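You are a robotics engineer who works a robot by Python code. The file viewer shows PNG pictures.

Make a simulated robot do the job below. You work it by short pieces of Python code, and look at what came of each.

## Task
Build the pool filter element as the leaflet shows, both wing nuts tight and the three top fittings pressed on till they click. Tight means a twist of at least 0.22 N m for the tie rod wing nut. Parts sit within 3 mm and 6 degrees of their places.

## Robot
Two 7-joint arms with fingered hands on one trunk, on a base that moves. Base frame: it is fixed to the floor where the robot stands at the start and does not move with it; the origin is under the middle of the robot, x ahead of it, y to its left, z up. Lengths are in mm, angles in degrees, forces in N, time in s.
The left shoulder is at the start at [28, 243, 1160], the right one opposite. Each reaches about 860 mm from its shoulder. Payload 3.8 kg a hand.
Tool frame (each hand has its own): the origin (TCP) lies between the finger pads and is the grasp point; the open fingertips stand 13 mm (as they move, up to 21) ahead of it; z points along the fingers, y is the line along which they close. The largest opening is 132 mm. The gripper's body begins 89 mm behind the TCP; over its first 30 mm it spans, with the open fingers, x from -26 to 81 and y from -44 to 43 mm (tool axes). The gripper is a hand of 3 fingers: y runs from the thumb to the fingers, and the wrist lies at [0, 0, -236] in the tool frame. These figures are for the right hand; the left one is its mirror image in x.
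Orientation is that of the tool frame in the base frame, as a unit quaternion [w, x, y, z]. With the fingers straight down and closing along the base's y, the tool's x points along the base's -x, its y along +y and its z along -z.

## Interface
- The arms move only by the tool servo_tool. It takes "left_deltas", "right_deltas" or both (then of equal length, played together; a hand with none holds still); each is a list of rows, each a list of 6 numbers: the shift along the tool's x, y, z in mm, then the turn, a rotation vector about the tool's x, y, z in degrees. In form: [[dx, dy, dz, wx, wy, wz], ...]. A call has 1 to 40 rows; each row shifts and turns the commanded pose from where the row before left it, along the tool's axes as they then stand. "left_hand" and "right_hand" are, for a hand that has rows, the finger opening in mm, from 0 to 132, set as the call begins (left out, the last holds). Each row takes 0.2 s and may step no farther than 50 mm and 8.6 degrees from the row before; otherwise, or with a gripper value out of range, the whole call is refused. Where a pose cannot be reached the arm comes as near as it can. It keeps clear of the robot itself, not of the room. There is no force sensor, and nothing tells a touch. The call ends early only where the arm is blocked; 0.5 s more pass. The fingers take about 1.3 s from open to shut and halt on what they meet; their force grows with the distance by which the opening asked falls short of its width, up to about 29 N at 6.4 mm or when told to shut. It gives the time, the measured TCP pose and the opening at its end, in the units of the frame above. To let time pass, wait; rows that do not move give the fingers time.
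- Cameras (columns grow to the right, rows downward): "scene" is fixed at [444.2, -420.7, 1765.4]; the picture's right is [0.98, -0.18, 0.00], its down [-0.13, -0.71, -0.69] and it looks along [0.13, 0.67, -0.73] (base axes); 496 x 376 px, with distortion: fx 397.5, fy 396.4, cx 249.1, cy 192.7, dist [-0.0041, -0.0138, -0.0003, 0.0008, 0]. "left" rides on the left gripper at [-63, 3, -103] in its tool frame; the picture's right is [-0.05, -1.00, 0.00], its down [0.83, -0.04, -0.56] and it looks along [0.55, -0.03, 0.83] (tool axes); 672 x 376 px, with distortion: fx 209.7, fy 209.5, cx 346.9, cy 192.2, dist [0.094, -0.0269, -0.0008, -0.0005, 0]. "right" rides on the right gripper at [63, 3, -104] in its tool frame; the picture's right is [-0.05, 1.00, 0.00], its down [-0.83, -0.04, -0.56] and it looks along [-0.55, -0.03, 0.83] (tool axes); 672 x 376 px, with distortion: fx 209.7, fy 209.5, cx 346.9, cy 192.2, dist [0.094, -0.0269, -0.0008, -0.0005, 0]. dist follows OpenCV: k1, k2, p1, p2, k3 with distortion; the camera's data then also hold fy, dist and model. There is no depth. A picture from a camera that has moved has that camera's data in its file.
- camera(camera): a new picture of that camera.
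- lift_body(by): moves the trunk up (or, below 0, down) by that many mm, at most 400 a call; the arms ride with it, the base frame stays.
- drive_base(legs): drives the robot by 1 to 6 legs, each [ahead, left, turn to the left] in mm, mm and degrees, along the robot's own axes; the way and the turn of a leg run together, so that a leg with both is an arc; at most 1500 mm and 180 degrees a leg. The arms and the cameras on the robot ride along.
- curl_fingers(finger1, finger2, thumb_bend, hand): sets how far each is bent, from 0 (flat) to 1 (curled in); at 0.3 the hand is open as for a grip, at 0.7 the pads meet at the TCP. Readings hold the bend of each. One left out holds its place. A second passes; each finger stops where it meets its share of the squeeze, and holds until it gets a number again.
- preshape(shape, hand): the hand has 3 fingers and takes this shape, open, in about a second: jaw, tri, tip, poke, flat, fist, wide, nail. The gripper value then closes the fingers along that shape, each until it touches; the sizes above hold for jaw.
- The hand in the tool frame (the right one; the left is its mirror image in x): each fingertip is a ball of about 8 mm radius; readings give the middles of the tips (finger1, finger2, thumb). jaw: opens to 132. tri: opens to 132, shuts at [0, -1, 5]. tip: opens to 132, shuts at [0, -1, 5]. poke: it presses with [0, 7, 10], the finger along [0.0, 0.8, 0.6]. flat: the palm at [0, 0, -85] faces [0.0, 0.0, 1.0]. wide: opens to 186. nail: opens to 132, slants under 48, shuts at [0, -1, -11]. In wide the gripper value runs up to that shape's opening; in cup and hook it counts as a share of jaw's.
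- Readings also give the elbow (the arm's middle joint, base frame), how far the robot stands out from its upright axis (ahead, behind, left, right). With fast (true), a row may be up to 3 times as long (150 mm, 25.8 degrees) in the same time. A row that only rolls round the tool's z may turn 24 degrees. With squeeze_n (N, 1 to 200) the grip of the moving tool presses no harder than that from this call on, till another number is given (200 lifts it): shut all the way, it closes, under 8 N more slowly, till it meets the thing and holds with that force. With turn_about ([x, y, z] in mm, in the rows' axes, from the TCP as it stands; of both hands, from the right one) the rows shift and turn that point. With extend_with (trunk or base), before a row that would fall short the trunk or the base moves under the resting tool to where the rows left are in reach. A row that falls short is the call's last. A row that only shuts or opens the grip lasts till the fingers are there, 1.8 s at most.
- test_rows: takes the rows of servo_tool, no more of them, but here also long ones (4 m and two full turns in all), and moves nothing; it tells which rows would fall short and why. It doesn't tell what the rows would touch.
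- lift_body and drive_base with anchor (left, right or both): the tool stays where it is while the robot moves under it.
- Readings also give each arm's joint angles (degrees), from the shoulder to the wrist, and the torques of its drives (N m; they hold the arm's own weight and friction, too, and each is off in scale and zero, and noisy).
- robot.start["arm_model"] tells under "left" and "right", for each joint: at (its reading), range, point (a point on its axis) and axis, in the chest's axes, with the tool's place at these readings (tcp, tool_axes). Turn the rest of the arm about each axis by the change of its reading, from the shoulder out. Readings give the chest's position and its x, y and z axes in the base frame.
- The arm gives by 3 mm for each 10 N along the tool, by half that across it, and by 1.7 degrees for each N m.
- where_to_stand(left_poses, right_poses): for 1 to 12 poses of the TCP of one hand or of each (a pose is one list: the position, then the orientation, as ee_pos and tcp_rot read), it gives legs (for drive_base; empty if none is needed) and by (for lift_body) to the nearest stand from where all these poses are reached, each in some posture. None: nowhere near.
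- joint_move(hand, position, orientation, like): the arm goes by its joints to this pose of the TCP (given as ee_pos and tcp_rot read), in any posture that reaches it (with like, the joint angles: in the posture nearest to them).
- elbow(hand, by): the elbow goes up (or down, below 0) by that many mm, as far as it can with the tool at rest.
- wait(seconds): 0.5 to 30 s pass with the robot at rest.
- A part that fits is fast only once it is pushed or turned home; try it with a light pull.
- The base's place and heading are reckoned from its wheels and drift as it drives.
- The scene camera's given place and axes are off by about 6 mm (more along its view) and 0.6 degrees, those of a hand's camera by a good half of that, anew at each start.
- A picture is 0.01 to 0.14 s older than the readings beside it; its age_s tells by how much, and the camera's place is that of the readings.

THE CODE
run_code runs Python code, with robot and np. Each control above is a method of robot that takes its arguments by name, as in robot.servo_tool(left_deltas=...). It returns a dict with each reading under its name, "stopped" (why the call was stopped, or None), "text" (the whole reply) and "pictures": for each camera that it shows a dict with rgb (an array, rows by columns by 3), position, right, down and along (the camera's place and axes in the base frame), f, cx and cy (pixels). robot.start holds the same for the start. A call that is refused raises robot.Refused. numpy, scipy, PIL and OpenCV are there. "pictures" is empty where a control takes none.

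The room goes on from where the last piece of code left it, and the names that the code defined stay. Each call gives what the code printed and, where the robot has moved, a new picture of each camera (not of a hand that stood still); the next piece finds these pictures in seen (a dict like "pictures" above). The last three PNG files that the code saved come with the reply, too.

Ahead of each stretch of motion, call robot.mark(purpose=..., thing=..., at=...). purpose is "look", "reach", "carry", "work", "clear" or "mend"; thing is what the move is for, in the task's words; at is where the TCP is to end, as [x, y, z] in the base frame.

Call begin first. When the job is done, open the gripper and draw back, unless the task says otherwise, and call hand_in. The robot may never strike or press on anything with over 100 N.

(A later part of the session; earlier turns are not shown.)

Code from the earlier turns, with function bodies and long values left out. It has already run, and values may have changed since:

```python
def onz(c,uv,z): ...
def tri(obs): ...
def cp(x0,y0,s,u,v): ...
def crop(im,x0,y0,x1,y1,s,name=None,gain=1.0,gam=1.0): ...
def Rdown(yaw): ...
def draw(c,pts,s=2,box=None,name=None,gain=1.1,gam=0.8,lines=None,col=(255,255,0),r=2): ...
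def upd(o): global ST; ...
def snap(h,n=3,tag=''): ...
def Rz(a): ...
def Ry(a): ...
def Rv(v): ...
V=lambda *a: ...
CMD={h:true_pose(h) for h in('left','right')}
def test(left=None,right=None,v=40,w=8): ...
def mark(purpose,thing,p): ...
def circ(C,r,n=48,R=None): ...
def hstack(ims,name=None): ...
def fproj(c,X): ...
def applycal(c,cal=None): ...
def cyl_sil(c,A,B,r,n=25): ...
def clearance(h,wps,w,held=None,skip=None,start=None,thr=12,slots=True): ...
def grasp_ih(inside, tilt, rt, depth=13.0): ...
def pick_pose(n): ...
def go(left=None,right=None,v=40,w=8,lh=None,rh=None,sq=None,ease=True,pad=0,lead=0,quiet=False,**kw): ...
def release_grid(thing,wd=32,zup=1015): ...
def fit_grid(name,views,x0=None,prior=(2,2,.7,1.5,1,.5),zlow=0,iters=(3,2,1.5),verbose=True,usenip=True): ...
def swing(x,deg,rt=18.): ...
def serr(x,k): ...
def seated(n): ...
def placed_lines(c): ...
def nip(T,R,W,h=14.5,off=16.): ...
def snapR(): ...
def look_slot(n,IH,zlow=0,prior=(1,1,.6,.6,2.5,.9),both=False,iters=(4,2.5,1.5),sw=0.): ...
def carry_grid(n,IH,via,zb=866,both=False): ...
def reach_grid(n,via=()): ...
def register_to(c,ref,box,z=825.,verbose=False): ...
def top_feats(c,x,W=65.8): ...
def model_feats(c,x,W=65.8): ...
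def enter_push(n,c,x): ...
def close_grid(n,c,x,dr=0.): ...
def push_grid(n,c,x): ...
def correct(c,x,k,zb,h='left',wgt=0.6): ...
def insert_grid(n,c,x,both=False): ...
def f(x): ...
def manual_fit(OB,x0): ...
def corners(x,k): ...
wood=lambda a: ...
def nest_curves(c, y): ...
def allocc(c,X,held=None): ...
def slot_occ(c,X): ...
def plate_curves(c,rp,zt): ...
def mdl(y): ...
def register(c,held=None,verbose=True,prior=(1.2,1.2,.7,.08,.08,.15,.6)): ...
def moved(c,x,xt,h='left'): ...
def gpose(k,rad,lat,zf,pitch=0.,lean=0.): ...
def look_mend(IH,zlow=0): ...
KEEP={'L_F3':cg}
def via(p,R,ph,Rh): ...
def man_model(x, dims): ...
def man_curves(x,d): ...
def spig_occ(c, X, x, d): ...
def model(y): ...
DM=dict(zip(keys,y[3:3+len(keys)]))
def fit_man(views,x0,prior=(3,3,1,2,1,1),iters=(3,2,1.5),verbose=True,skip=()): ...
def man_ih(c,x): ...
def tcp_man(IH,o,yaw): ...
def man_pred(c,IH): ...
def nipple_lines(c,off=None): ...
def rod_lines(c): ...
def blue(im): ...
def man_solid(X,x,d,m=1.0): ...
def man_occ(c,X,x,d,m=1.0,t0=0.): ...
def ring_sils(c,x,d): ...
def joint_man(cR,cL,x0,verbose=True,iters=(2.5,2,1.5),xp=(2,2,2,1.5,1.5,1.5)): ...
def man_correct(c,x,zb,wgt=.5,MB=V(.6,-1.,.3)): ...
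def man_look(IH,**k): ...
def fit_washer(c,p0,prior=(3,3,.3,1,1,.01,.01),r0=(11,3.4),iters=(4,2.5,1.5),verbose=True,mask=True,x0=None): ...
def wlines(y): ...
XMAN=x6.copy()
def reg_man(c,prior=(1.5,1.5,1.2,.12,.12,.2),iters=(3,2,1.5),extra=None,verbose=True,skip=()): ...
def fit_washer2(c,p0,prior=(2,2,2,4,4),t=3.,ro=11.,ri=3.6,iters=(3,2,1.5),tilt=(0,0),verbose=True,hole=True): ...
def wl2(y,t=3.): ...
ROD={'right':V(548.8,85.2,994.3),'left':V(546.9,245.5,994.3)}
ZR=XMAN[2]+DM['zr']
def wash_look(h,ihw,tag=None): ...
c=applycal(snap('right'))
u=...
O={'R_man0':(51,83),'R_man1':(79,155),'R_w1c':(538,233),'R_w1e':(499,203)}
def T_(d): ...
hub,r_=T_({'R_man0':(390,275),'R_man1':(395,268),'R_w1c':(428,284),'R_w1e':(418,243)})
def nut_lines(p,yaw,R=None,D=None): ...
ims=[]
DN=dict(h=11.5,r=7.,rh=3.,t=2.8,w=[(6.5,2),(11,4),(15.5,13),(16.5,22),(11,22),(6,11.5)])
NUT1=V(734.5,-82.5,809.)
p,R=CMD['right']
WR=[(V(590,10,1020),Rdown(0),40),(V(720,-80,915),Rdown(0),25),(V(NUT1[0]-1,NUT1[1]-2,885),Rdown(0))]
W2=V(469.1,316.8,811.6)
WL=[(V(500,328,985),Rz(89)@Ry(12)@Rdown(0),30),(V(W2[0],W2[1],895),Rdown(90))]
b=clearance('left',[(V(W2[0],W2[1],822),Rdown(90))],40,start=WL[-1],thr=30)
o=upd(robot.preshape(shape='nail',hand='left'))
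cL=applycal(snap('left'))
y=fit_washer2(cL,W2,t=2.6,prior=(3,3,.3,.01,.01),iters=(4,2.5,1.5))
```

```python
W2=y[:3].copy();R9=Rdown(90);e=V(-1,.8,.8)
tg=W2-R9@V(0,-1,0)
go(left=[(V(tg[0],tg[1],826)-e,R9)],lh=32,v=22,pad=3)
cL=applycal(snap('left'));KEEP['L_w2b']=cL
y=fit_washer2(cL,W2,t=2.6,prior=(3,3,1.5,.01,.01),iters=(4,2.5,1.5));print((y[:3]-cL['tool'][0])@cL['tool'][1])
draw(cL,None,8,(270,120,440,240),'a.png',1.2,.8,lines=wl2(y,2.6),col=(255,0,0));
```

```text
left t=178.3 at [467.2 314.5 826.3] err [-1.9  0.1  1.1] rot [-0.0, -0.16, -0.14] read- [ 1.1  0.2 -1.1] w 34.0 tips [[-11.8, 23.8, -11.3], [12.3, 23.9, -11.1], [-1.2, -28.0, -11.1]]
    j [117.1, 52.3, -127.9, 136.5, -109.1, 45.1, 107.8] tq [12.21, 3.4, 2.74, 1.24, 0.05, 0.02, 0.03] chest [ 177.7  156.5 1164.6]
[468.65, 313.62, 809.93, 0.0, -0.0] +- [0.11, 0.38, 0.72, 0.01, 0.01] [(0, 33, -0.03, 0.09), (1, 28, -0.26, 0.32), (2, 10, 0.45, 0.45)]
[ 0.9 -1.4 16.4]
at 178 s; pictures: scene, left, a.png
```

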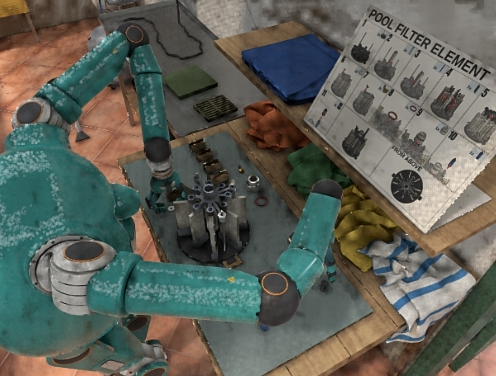

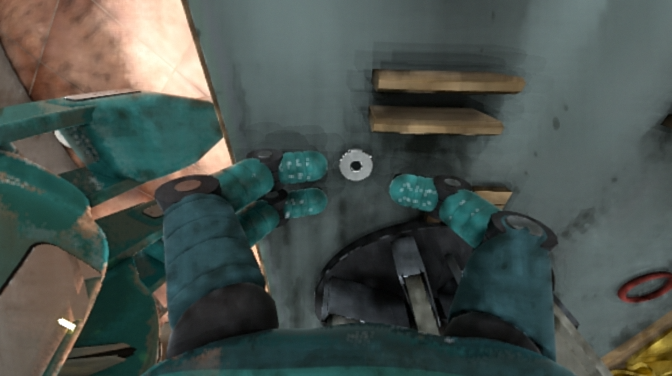

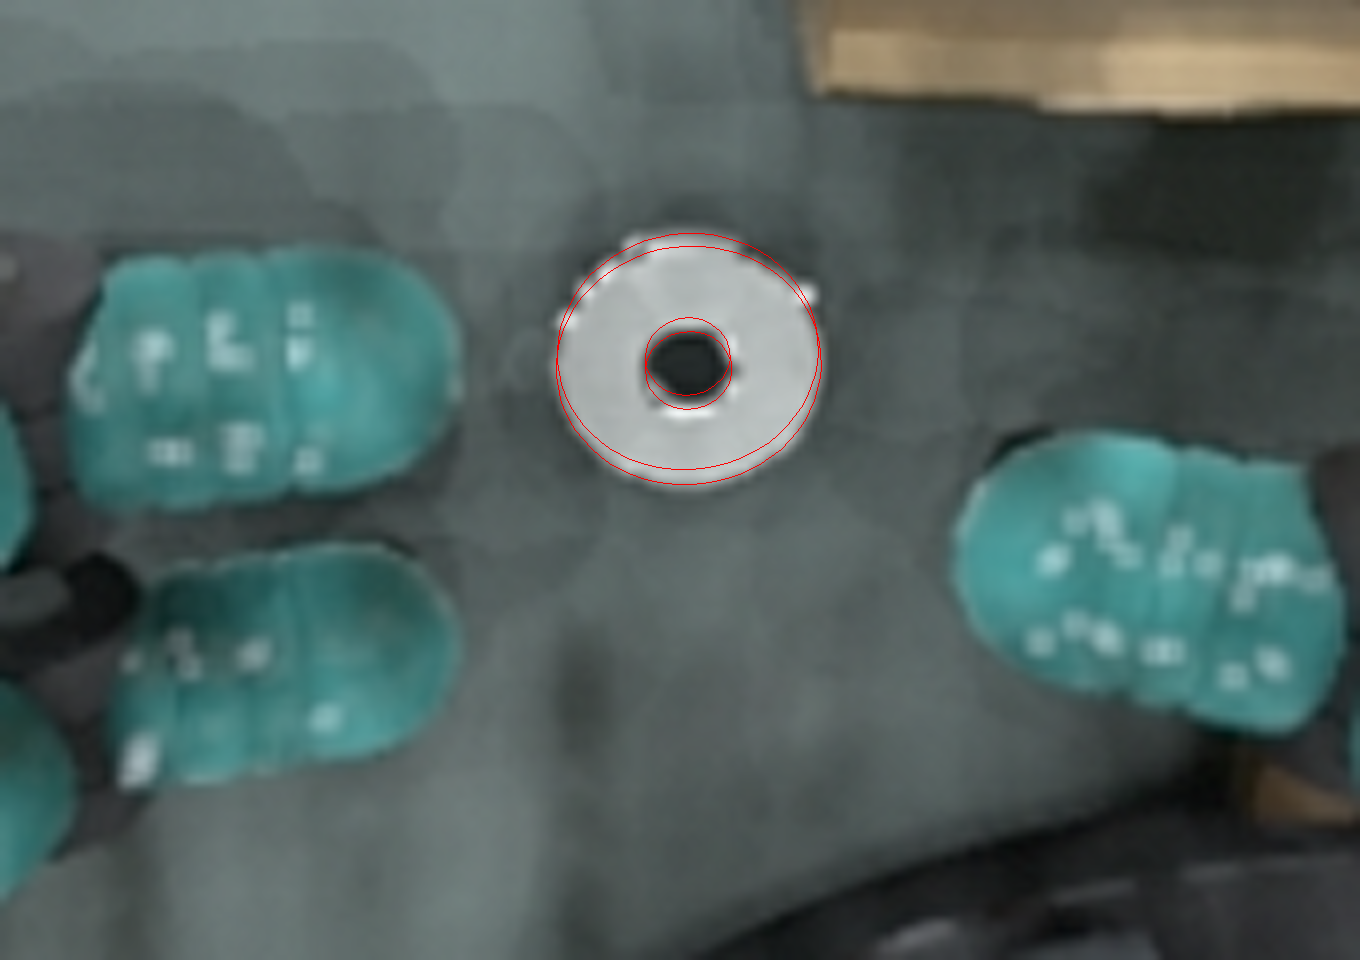

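```python
p,R=CMD['left']
go(left=[(p+V(0,-.3,-21.3),R)],v=10)
cL=applycal(snap('left'));KEEP['L_w2c']=cL
y=fit_washer2(cL,W2,t=2.6,prior=(3,3,2,.01,.01),iters=(4,2.5,1.5));print((y[:3]-cL['tool'][0])@cL['tool'][1])
draw(cL,None,8,(270,120,440,240),'a.png',1.2,.8,lines=wl2(y,2.6),col=(255,0,0));
```

```text
left t=179.6 at [467.3 314.9 807.5] err [-1.8  0.8  3.6] rot [0.02, -0.11, -0.17] read- [ 0.6 -0.7  0.8] w 33.4 tips [[-11.7, 23.9, -12.0], [11.8, 24.2, -12.1], [0.0, -25.3, -13.3]]
    j [113.7, 51.0, -127.7, 134.9, -112.5, 45.4, 109.3] tq [9.43, 2.03, 1.73, 0.63, -0.13, -0.51, -0.02] chest [ 177.1  156.5 1164.7]
[468.92, 313.71, 808.73, -0.0, -0.0] +- [0.11, 0.41, 0.65, 0.01, 0.01] [(0, 33, -0.07, 0.11), (1, 25, -0.21, 0.45), (2, 10, 0.25, 0.25)]
[ 1.2 -1.6 -1.2]
at 180 s; pictures: scene, left, a.png
```

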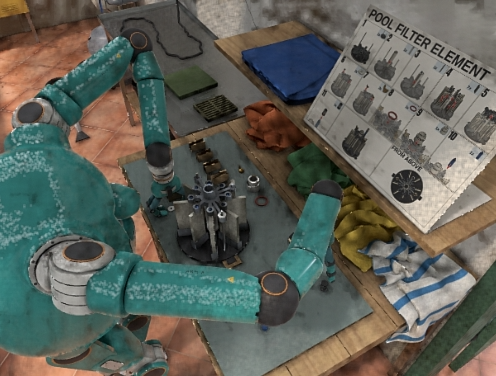

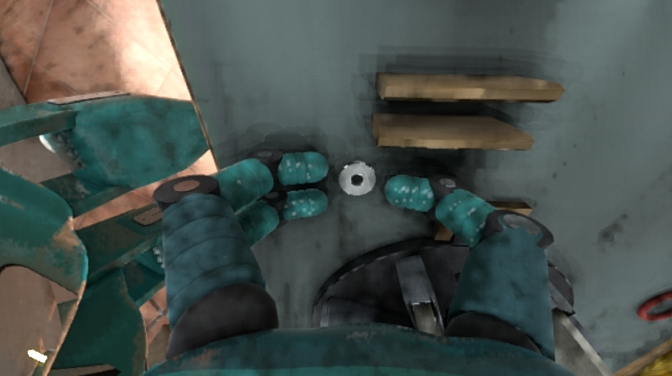

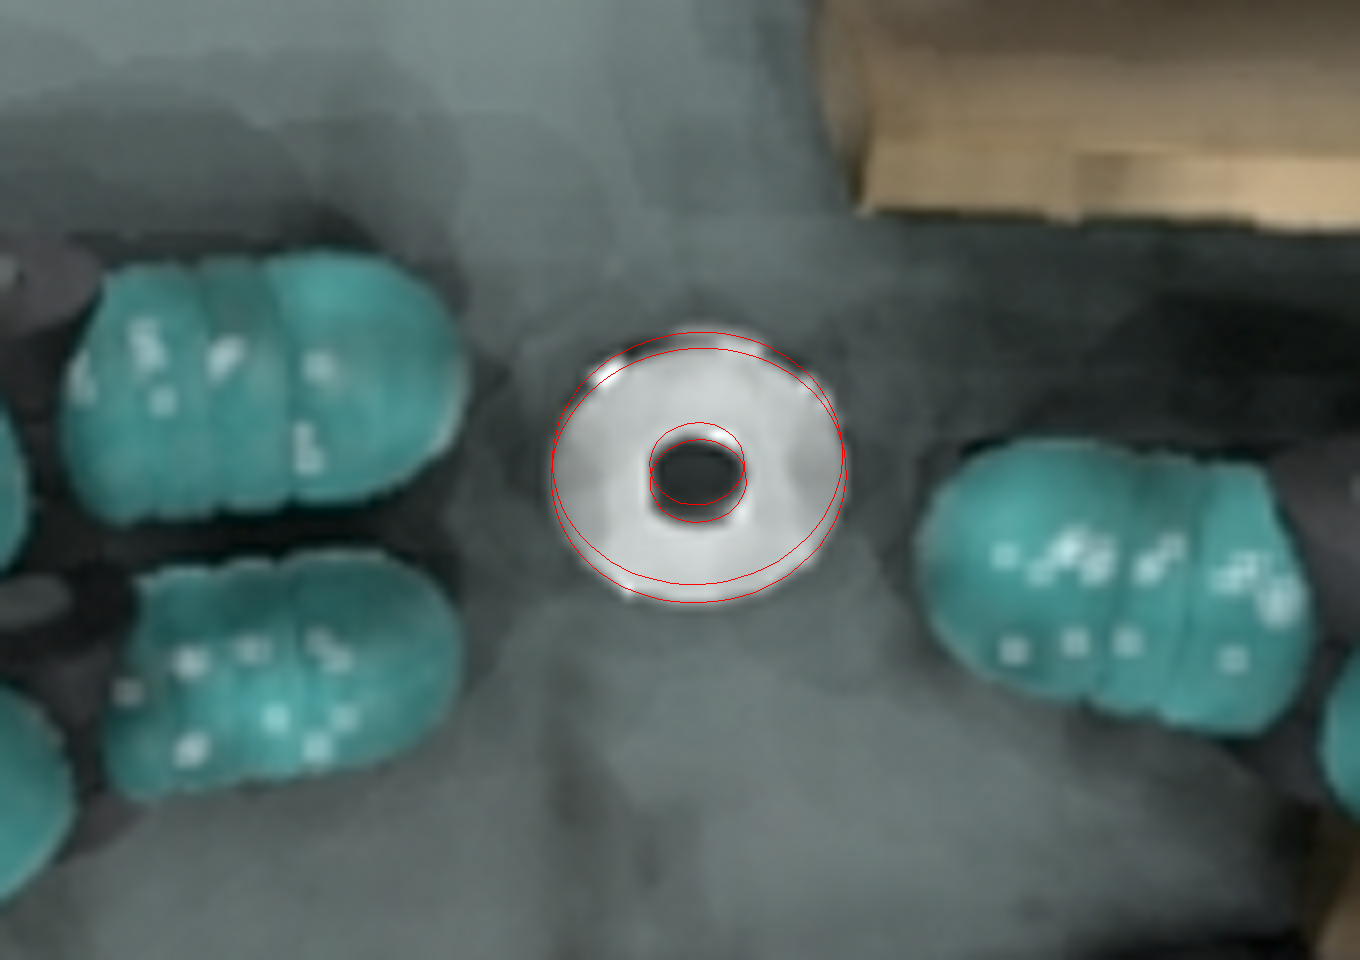

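```python
p,R=CMD['left']
go(left=[(p+V(0,0,1),R)],lh=0,sq=5,pad=6,v=10)
p,R=CMD['left'];mark('carry','washer',ROD['left']+V(0,0,-14))
go(left=[(p+V(0,0,32),R)],v=8,ease=False)
cL=applycal(snap('left'));KEEP['L_w2e']=cL
pc,Rc=cL['tool']
y=fit_washer2(cL,pc+Rc@V(-.5,-1.2,-3.8),t=2.6,prior=(2,2,.05,3,3),ro=10.75,iters=(3,2,1.5));print((y[:3]-pc)@Rc)
draw(cL,None,8,(270,120,440,240),'a.png',1.2,.8,lines=wl2(y,2.6),col=(255,0,0));
```

```text
left t=181.5 at [465.3 315.  808.5] err [-3.8  1.   3.6] rot [-0.05, 0.16, -0.16] read- [-0.1 -1.   0.6] w 13.9 tips [[-12.7, 9.0, -11.1], [11.8, 10.3, -11.5], [0.3, -23.0, -13.8]]
    j [113.8, 51.0, -127.6, 135.1, -112.3, 45.4, 109.4] tq [10.68, 2.38, 1.98, -1.89, -0.83, 0.38, 0.02] chest [ 176.9  156.3 1164.6]
left t=182.8 at [469.4 314.7 836.7] err [ 0.3  0.6 -0.2] rot [0.08, -0.09, -0.22] read- [-0.2 -0.2  0.6] w 0.0 tips [[-11.8, 4.5, -10.8], [12.0, 3.9, -11.6], [0.2, -8.5, -12.1]]
    j [119.1, 53.4, -127.6, 137.2, -106.7, 45.4, 106.1] tq [11.7, 2.75, 2.81, 0.69, 0.01, 0.08, -0.03] chest [ 178.3  155.3 1165. ]
Traceback (most recent call last):
  File "code125", line 7, in <module>
    y=fit_washer2(cL,pc+Rc@V(-.5,-1.2,-3.8),t=2.6,prior=(2,2,.05,3,3),ro=10.75,iters=(3,2,1.5));print((y[:3]-pc)@Rc)
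  File "code117", line 25, in fit_washer2
    return fitcurves(model,np.r_[p0,tilt],prior,iters=iters,verbose=verbose)
  File "code21", line 23, in fitcurves
    so=least_squares(f,x,x_scale=np.minimum(prior,1));x=so.x
  File "code21", line 21, in f
    r=np.concatenate(r)/0.5;r=r/(1+(r/1.5)**2)**.35
      ~~~~~~~~~~~~~~^^^
ValueError: need at least one array to concatenate
at 183 s; pictures: scene, left
```

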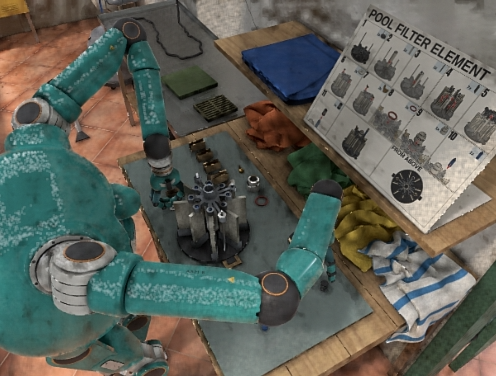

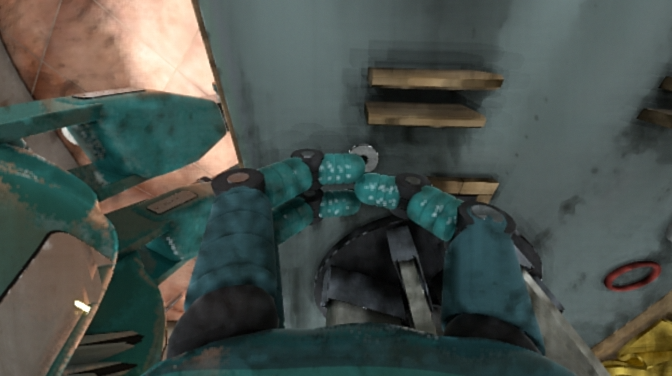

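```python
y=fit_washer2(cL,onz(cL,V(364,158),811.5),t=2.6,ro=10.8,prior=(3,3,.05,.01,.01),iters=(4,2.5,1.5))
draw(cL,None,8,(300,120,420,200),'b.png',1.2,.8,lines=wl2(y,2.6),col=(255,0,0));
W2=y[:3].copy();tg=W2-R9@V(0,-1.2,0);e=V(-1,.6,0)
mark('mend','washer',V(tg[0],tg[1],808))
go(left=[(V(tg[0],tg[1],826)-e,R9,6),(V(tg[0],tg[1],807.0)-e,R9)],lh=32,sq=20,v=9,lead=1)
cL=applycal(snap('left'));KEEP['L_w2f']=cL
y=fit_washer2(cL,W2,t=2.6,ro=10.8,prior=(3,3,.05,.01,.01),iters=(4,2.5,1.5));print((y[:3]-cL['tool'][0])@cL['tool'][1])
draw(cL,None,8,(270,120,440,240),'a.png',1.2,.8,lines=wl2(y,2.6),col=(255,0,0));
```

```text
[475.8, 313.67, 811.5, 0.0, 0.0] +- [0.17, 0.22, 0.05, 0.01, 0.01] [(0, 11, -0.45, 0.45), (1, 19, 0.1, 0.72)]
left t=185.0 at [476.  313.1 809.1] err [0.4 0.  2.1] rot [0.05, 0.05, -0.19] read- [ 0.3  0.8 -0.2] w 32.1 tips [[-12.2, 24.4, -10.9], [12.8, 24.3, -11.7], [0.2, -25.3, -12.2]]
    j [114.7, 50.7, -128.4, 133.4, -110.4, 44.1, 107.3] tq [10.38, 2.76, 1.39, -0.15, -0.13, 0.28, -0.07] chest [ 177.2  155.7 1165.2]
[475.97, 312.89, 811.49, 0.0, -0.0] +- [0.09, 0.11, 0.05, 0.01, 0.01] [(0, 33, -0.09, 0.25), (1, 28, -0.28, 0.28), (2, 10, 0.71, 0.71)]
[ 0.2  0.  -2.4]
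at 185 s; pictures: scene, left, b.png, a.png
```

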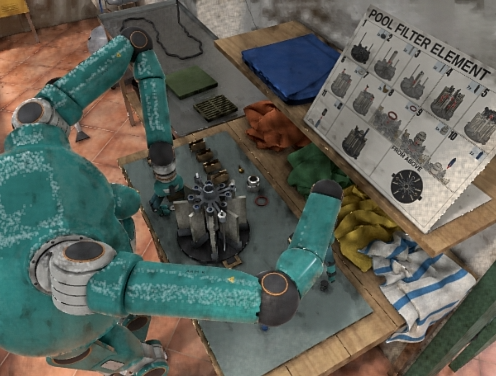

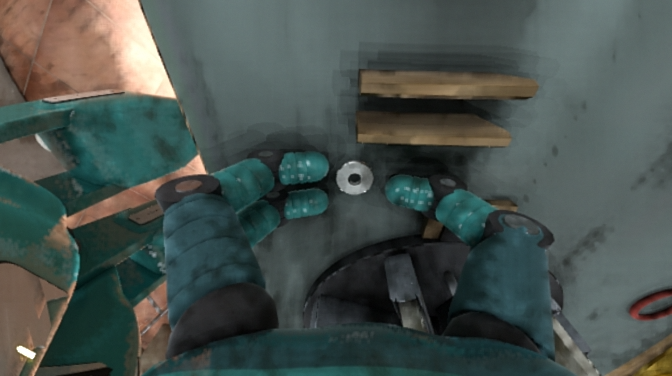

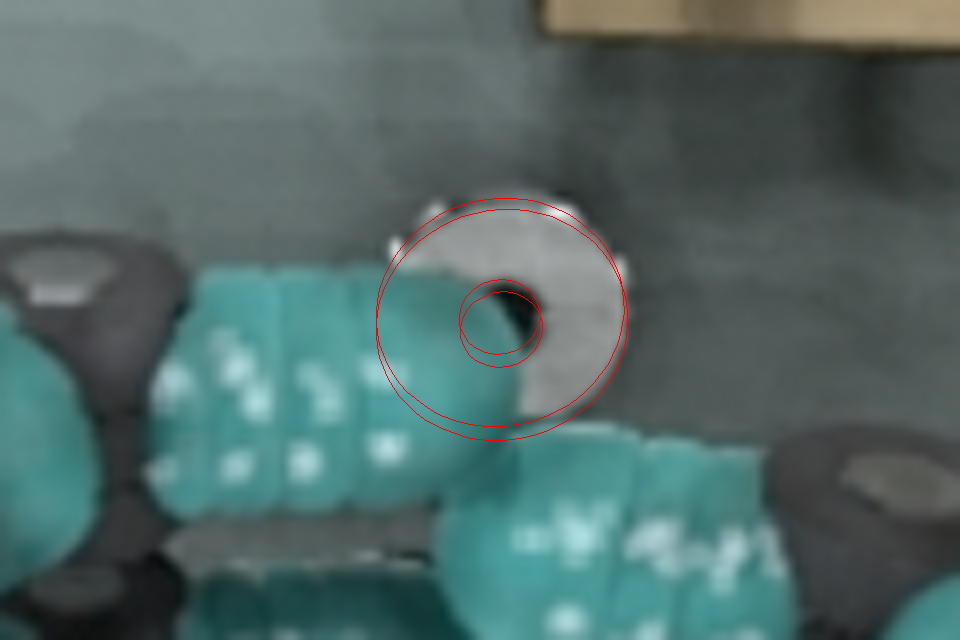

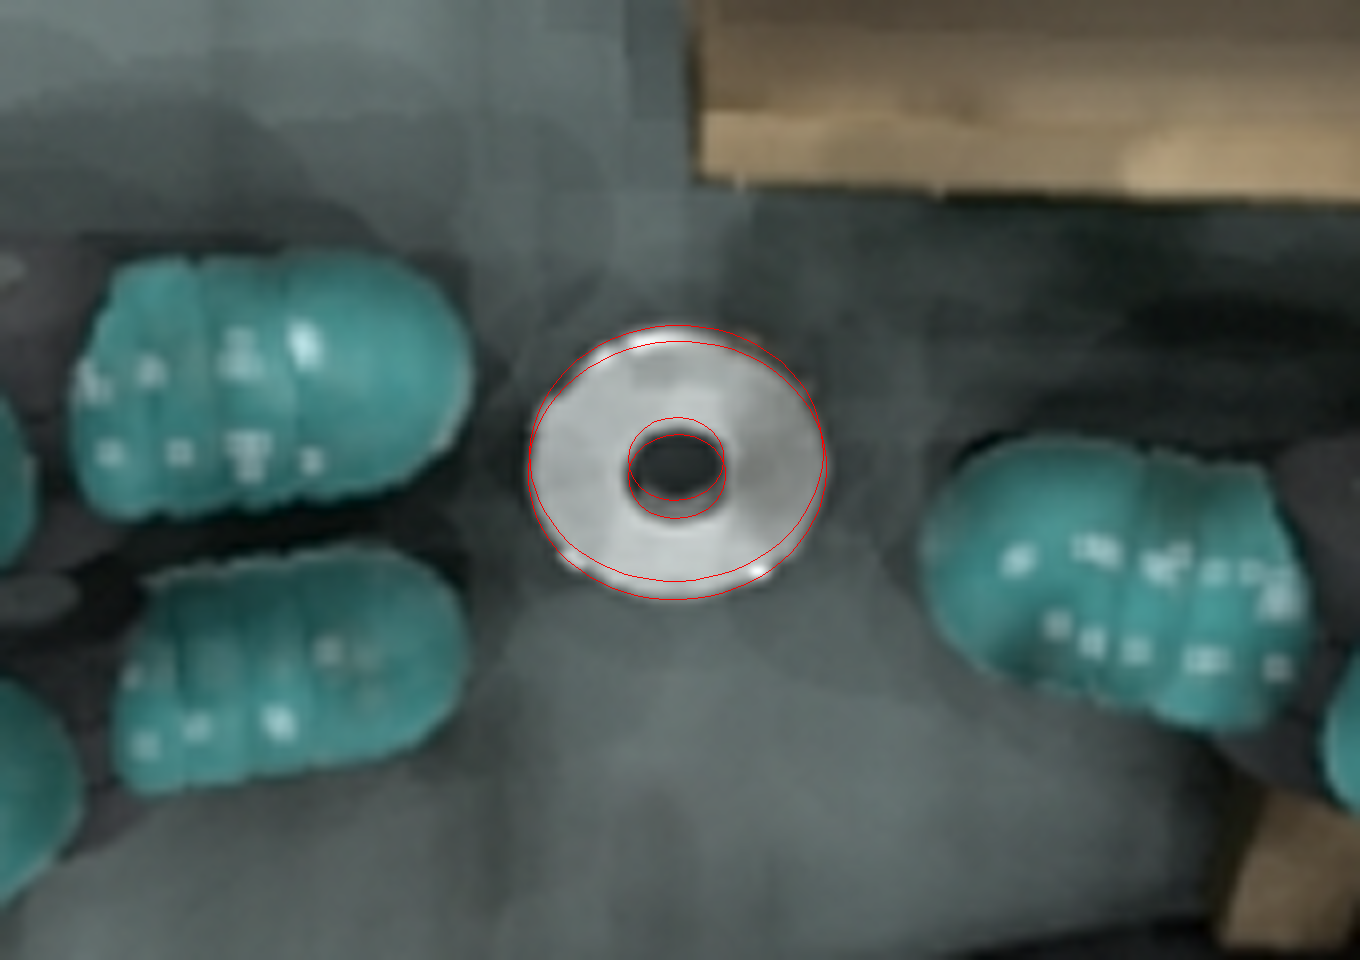

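```python
p,R=CMD['left']
go(left=[(p+V(0,0,.4),R)],lh=0,sq=5,pad=6,v=10)
cL=applycal(snap('left'));KEEP['L_w2g']=cL
crop(cL['rgb'],270,120,440,240,8,'a.png',1.2,.8);
```

```text
left t=186.9 at [475.  313.8 809.9] err [-0.6  0.7  2.5] rot [-0.09, 0.02, -0.14] read- [-1.5  0.4 -1.5] w 9.1 tips [[-12.4, 6.6, -11.9], [12.1, 7.7, -11.4], [-0.1, -21.8, -12.7]]
    j [114.7, 50.7, -128.3, 133.7, -110.6, 44.2, 107.6] tq [11.63, 3.32, 2.07, -1.05, -0.57, 0.27, -0.07] chest [ 176.8  155.9 1165.1]
at 187 s; pictures: scene, left, a.png
```

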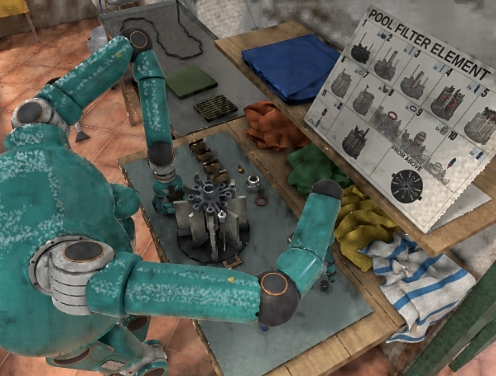

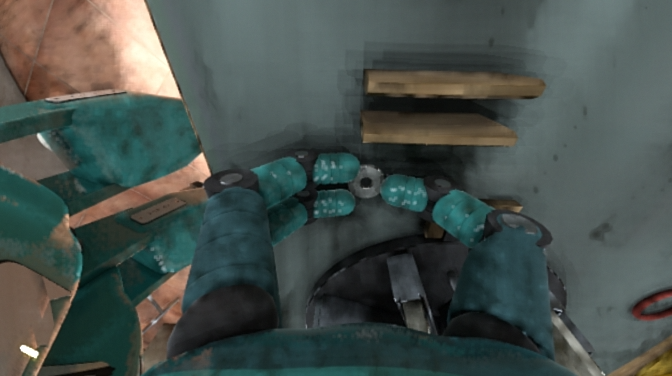

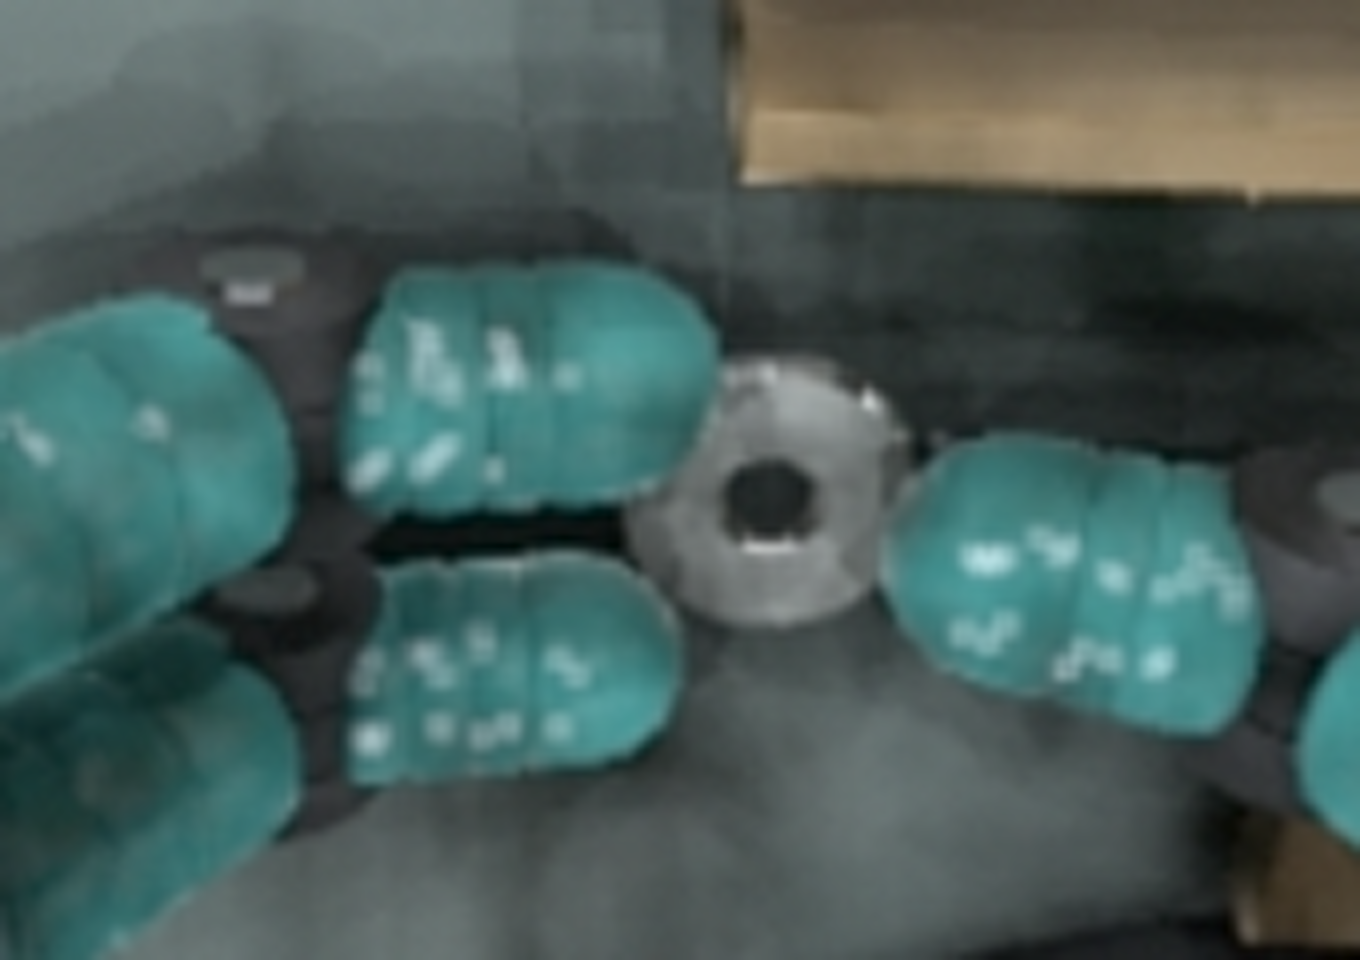

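```python
p,R=CMD['left']
go(left=[(p-R[:,1]*3.5+V(0,0,.3),R,0),(p-R[:,1]*4.5+V(0,0,2.5),R)],v=2,ease=False,pad=1)
cL=applycal(snap('left'));KEEP['L_w2h']=cL
crop(cL['rgb'],270,120,440,240,8,'a.png',1.2,.8);
```

```text
left t=187.9 at [479.7 315.3 810. ] err [-0.4  2.3  0.1] rot [0.08, 0.03, -0.02] read- [ 0.2 -1.5 -0.8] w 7.1 tips [[-12.0, 7.8, -9.2], [12.2, 9.2, -9.2], [0.6, -20.2, -11.4]]
    j [113.2, 52.7, -125.3, 133.3, -109.3, 46.8, 105.1] tq [12.09, 2.28, 2.76, 0.83, -0.04, 0.03, 0.03] chest [ 178.9  156.  1163.5]
at 188 s; pictures: scene, left, a.png
```

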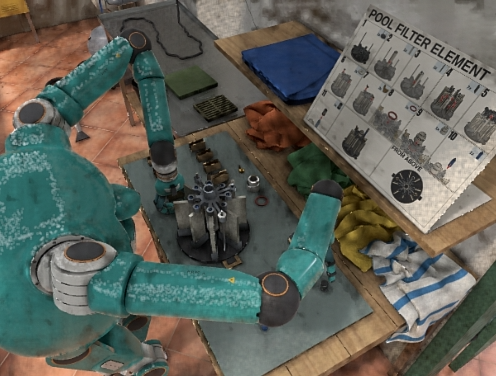

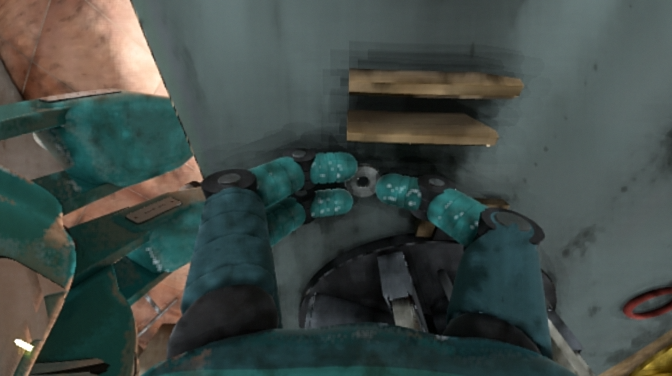

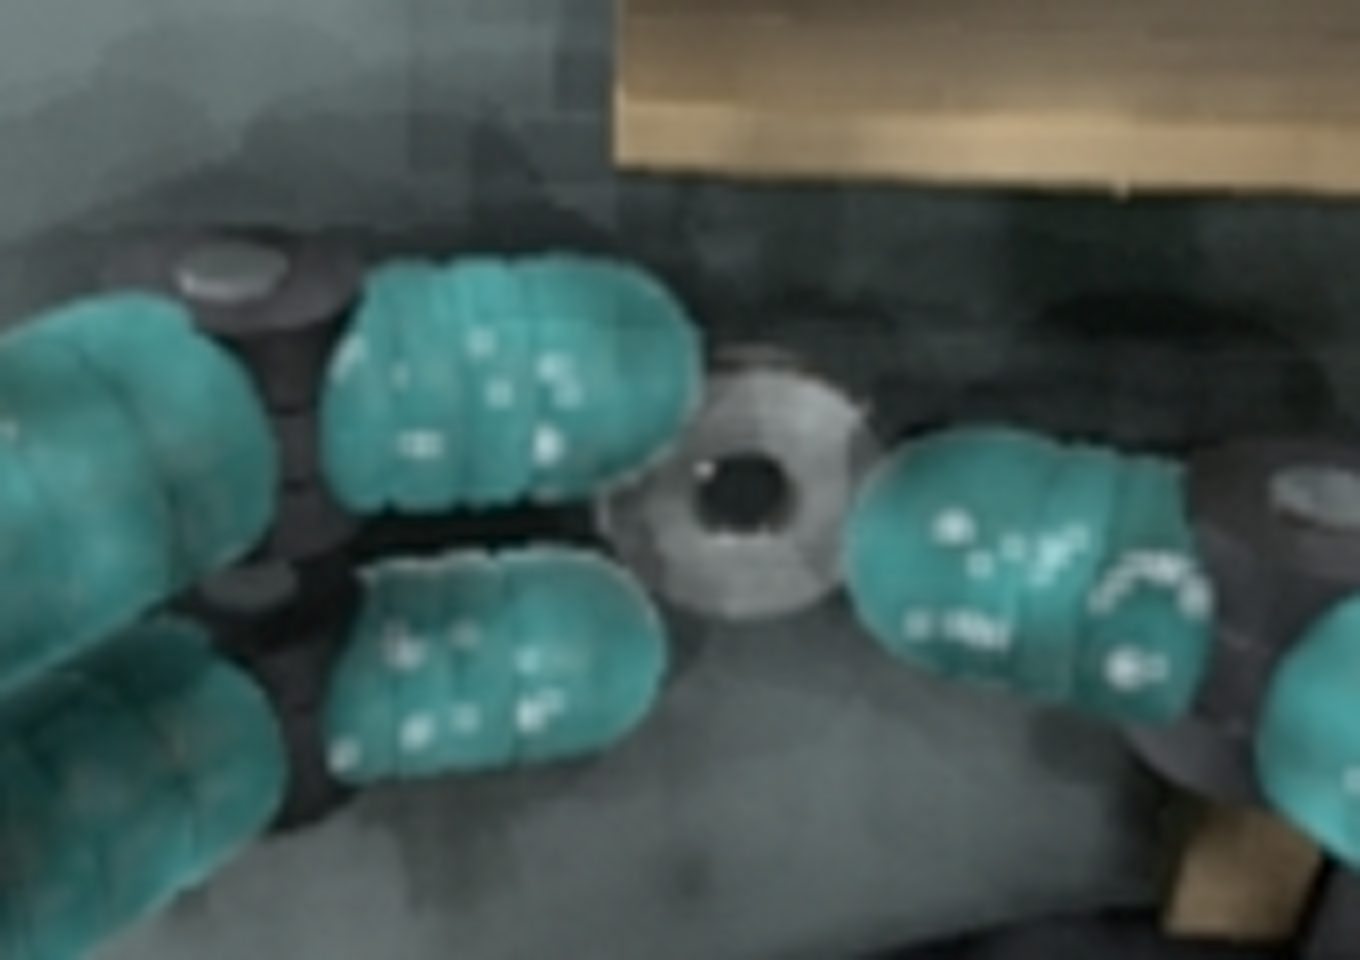

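```python
p,R=CMD['left'];mark('carry','washer',ROD['left']+V(0,0,-14))
go(left=[(p+V(0,0,30),R)],v=8,ease=True)
cL=applycal(snap('left'));KEEP['L_w2i']=cL
pc,Rc=cL['tool']
y=fit_washer2(cL,pc+Rc@V(.8,-4.3,-2.5),t=2.6,prior=(2,2,.05,4,4),ro=10.8,iters=(3,2,1.5));print((y[:3]-pc)@Rc)
hstack([draw(cL,None,12,(332,150,392,210),None,1.4,.7,lines=wl2(y,2.6),col=(255,0,0)),crop(cL['rgb'],332,150,392,210,12,None,1.4,.7)],'a.png')
```

```text
left t=189.2 at [479.5 314.1 839.1] err [-0.6  1.  -0.8] rot [-0.09, -0.14, -0.14] read- [0.6 1.9 0.1] w 6.1 tips [[-12.0, 7.8, -9.2], [12.2, 9.2, -9.2], [0.6, -20.2, -11.4]]
    j [117.2, 55.7, -124.0, 135.9, -104.1, 48.3, 102.1] tq [11.79, 2.52, 2.92, 0.67, 0.13, 0.03, -0.05] chest [ 179.   156.  1163.6]
[485.07, 312.78, 841.62, 0.02, 0.46] +- [0.24, 0.16, 0.05, 1.68, 2.98] [(0, 10, 0.03, 0.09), (1, 9, -0.86, 0.86), (2, 9, 0.18, 0.39)]
[ 1.3 -5.5 -2.5]
at 189 s; pictures: scene, left, a.png
```

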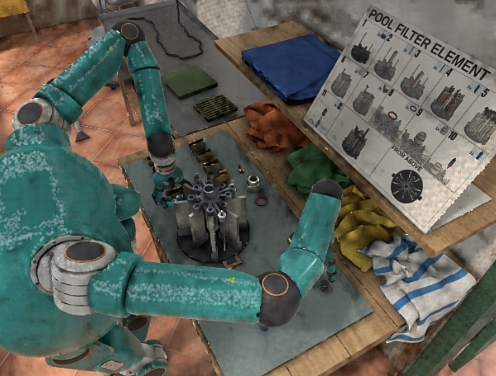

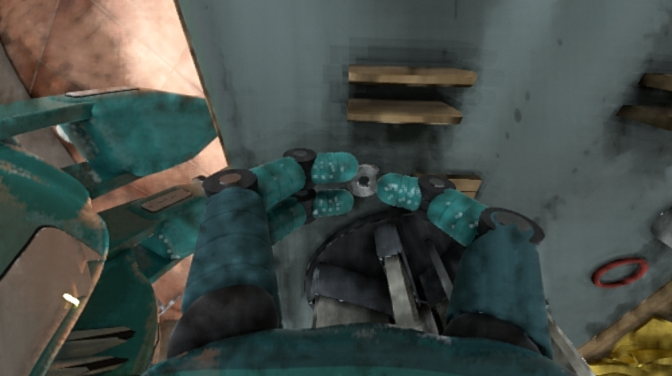

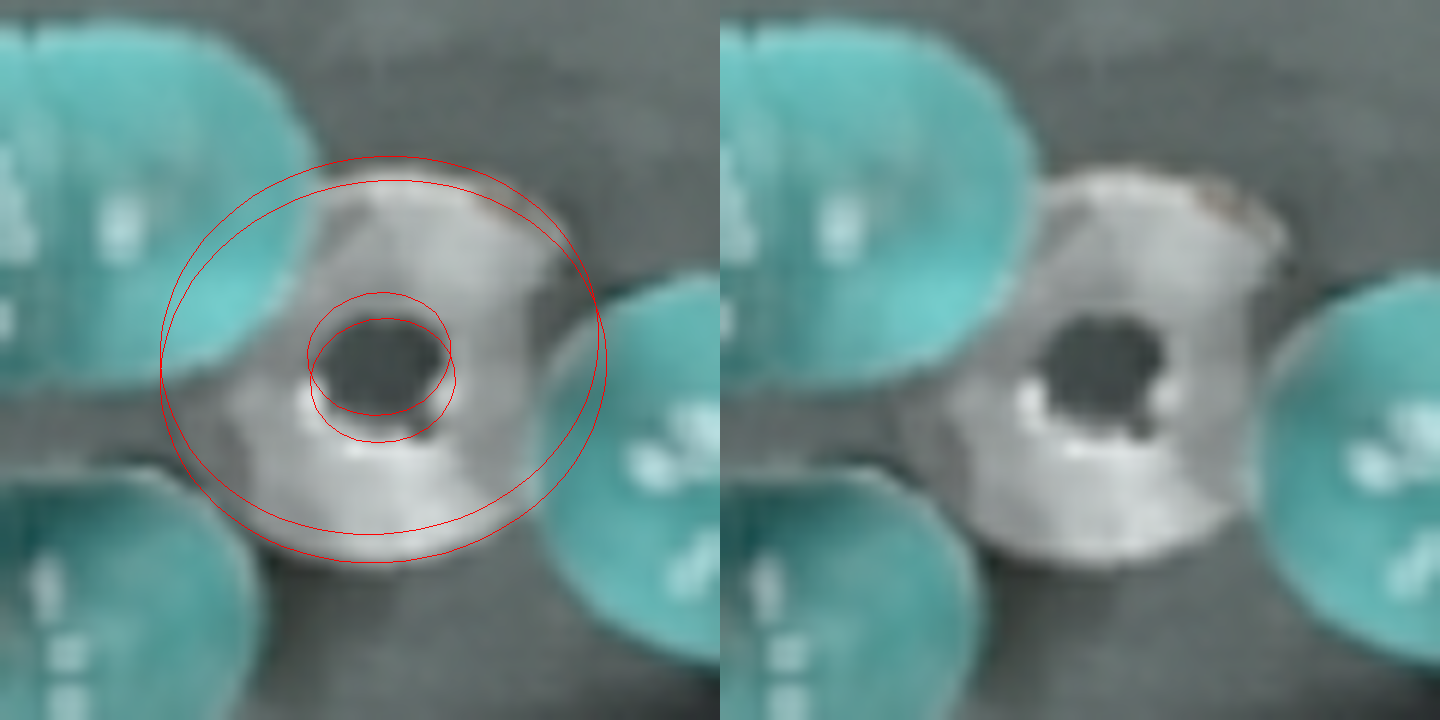

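```python
ihw=V(1.4,-5.4,-2.5)
ph=ROD['left']+V(0,0,5+2.6)-R9@ihw;e=V(-.7,.9,.3)
p,R=CMD['left'];WL=[(V(p[0]+3,p[1],990),R,35),(V(ph[0],ph[1]+4,1024)-e,R,14),(ph-e,R)]
clearance('left',WL,20,thr=25)
go(left=WL,v=38)
def wash_look(h,ihw,tag=None):
    c=applycal(snap(h));pw=c['tool'][0]+c['tool'][1]@ihw
    reg_man(c,extra=lambda X:np.linalg.norm(fproj(c,X)-fproj(c,pw),axis=1)<24)
    pc,Rc=c['tool'];pc=pc+c['dv'][:3];Rc=Rv(c['dv'][3:])@Rc
    y=np.r_[pc+Rc@ihw,0,0];print('washer top - rod tip',np.round(y[:3]-ROD[h],2))
    u=fproj(c,y[:3]);b=(int(u[0])-35,int(u[1])-45,int(u[0])+35,int(u[1])+25);t=ROD[h]
    L=wl2(y,2.5)+cyl_sil(c,V(t[0],t[1],ZR),V(t[0],t[1],992),3,5)+[circ(t,2,13),man_curves(XMAN,DM)['r1' if h=='right' else 'r0']]
    hstack([draw(c,None,11,b,None,1.3,.7,lines=L,col=(255,0,0)),crop(c['rgb'],*b,11,None,1.3,.7)],'a.png')
    draw(c,None,4,(230,120,480,330),'b.png',1.3,.7,lines=list(man_curves(XMAN,DM).values()))
    if tag: KEEP[tag]=c
    return c,y
c,y=wash_look('left',ihw,'L_w2j')
```

```text
clear: {'hand-rodL': 3.1, 'hand-holdN1': 12.6, 'hand-N1': 17.8}
left t=191.5 at [ 541.8  246.2 1000.3] err [-0.4  0.2  1.2] rot [0.06, 0.05, -0.09] read- [-1.3 -1.1 -1.1] w 6.3 tips [[-12.0, 7.8, -9.2], [12.1, 7.7, -9.0], [0.6, -20.2, -11.4]]
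    j [134.2, 54.7, -110.7, 121.2, -64.9, 61.2, 78.8] tq [12.71, 3.27, 3.79, -2.03, -0.08, -0.03, 0.04] chest [ 177.4  155.8 1167. ]
reg_man left [-1.51, 0.53, 0.35, 0.01, -0.09, 0.11]
washer top - rod tip [-1.2 -0.1  8.9]
at 191 s; pictures: scene, left, a.png, b.png
```

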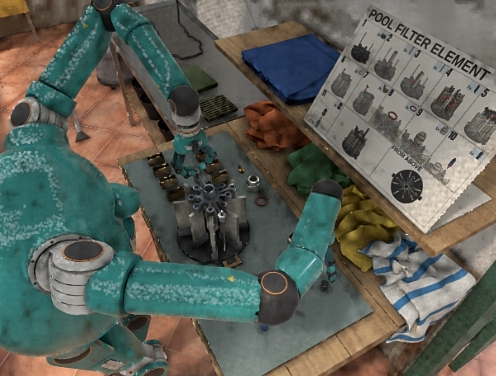

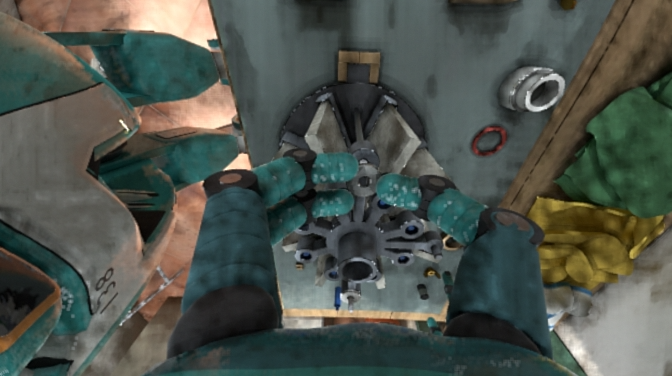

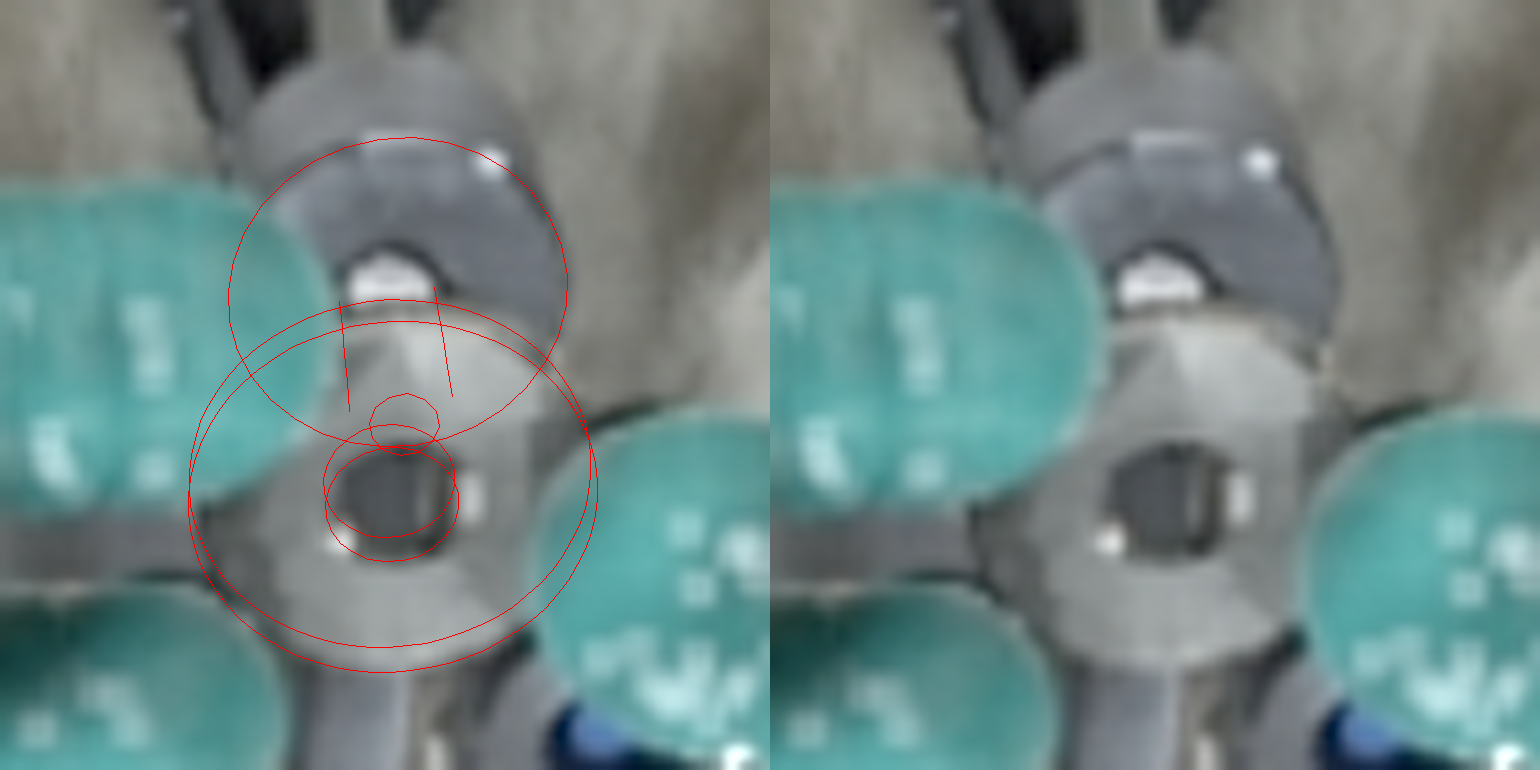

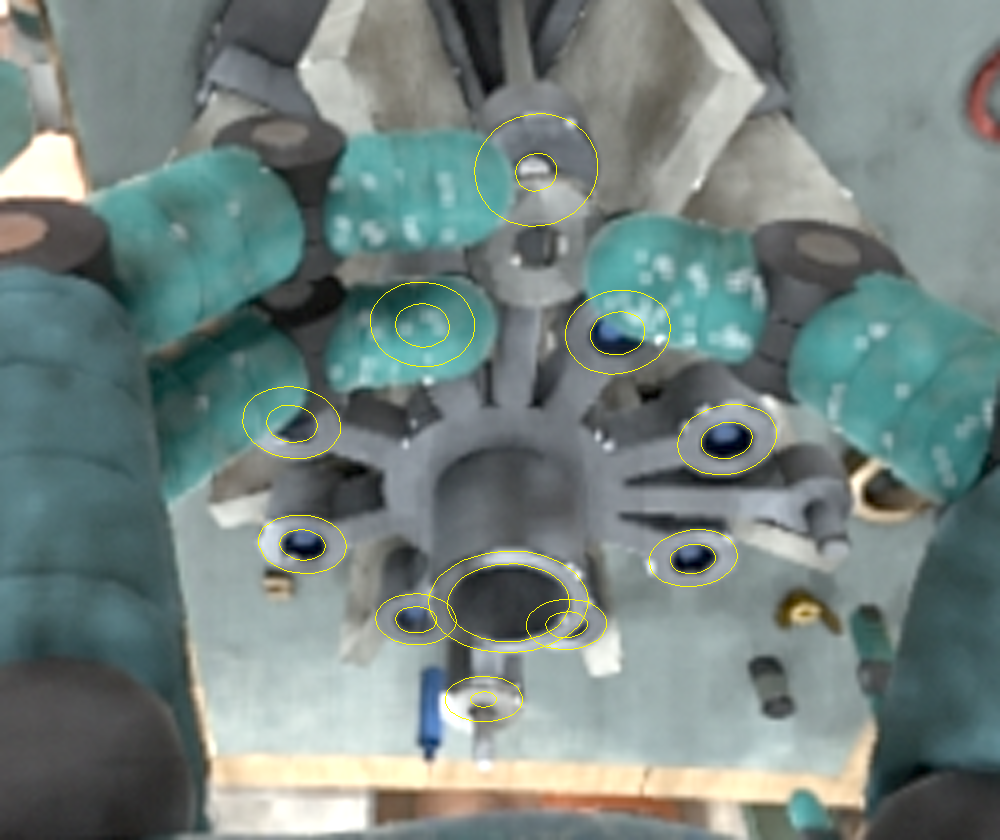

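```python
p,R=CMD['left']
go(left=[(p+V(1.1,0,-4),R,1.5),(p+V(1.1,0,-10.5),R)],v=4)
c,y=wash_look('left',ihw,'L_w2k');import os;os.remove('b.png')
```

```text
left t=192.5 at [543.1 245.5 989. ] err [-0.2 -0.5  0.4] rot [0.0, -0.08, -0.13] read- [-0.4  1.2 -0.5] w 6.3 tips [[-12.0, 7.8, -9.2], [11.5, 8.0, -9.6], [0.6, -20.2, -11.4]]
    j [133.0, 54.1, -111.3, 121.2, -66.4, 60.1, 79.5] tq [12.52, 2.53, 3.74, -1.83, -0.09, -0.01, 0.01] chest [ 177.4  155.8 1167. ]
reg_man left [-1.0, 1.63, 0.94, -0.05, 0.05, 0.07]
washer top - rod tip [ 0.6  0.2 -1.9]
at 192 s; pictures: scene, left, a.png
```

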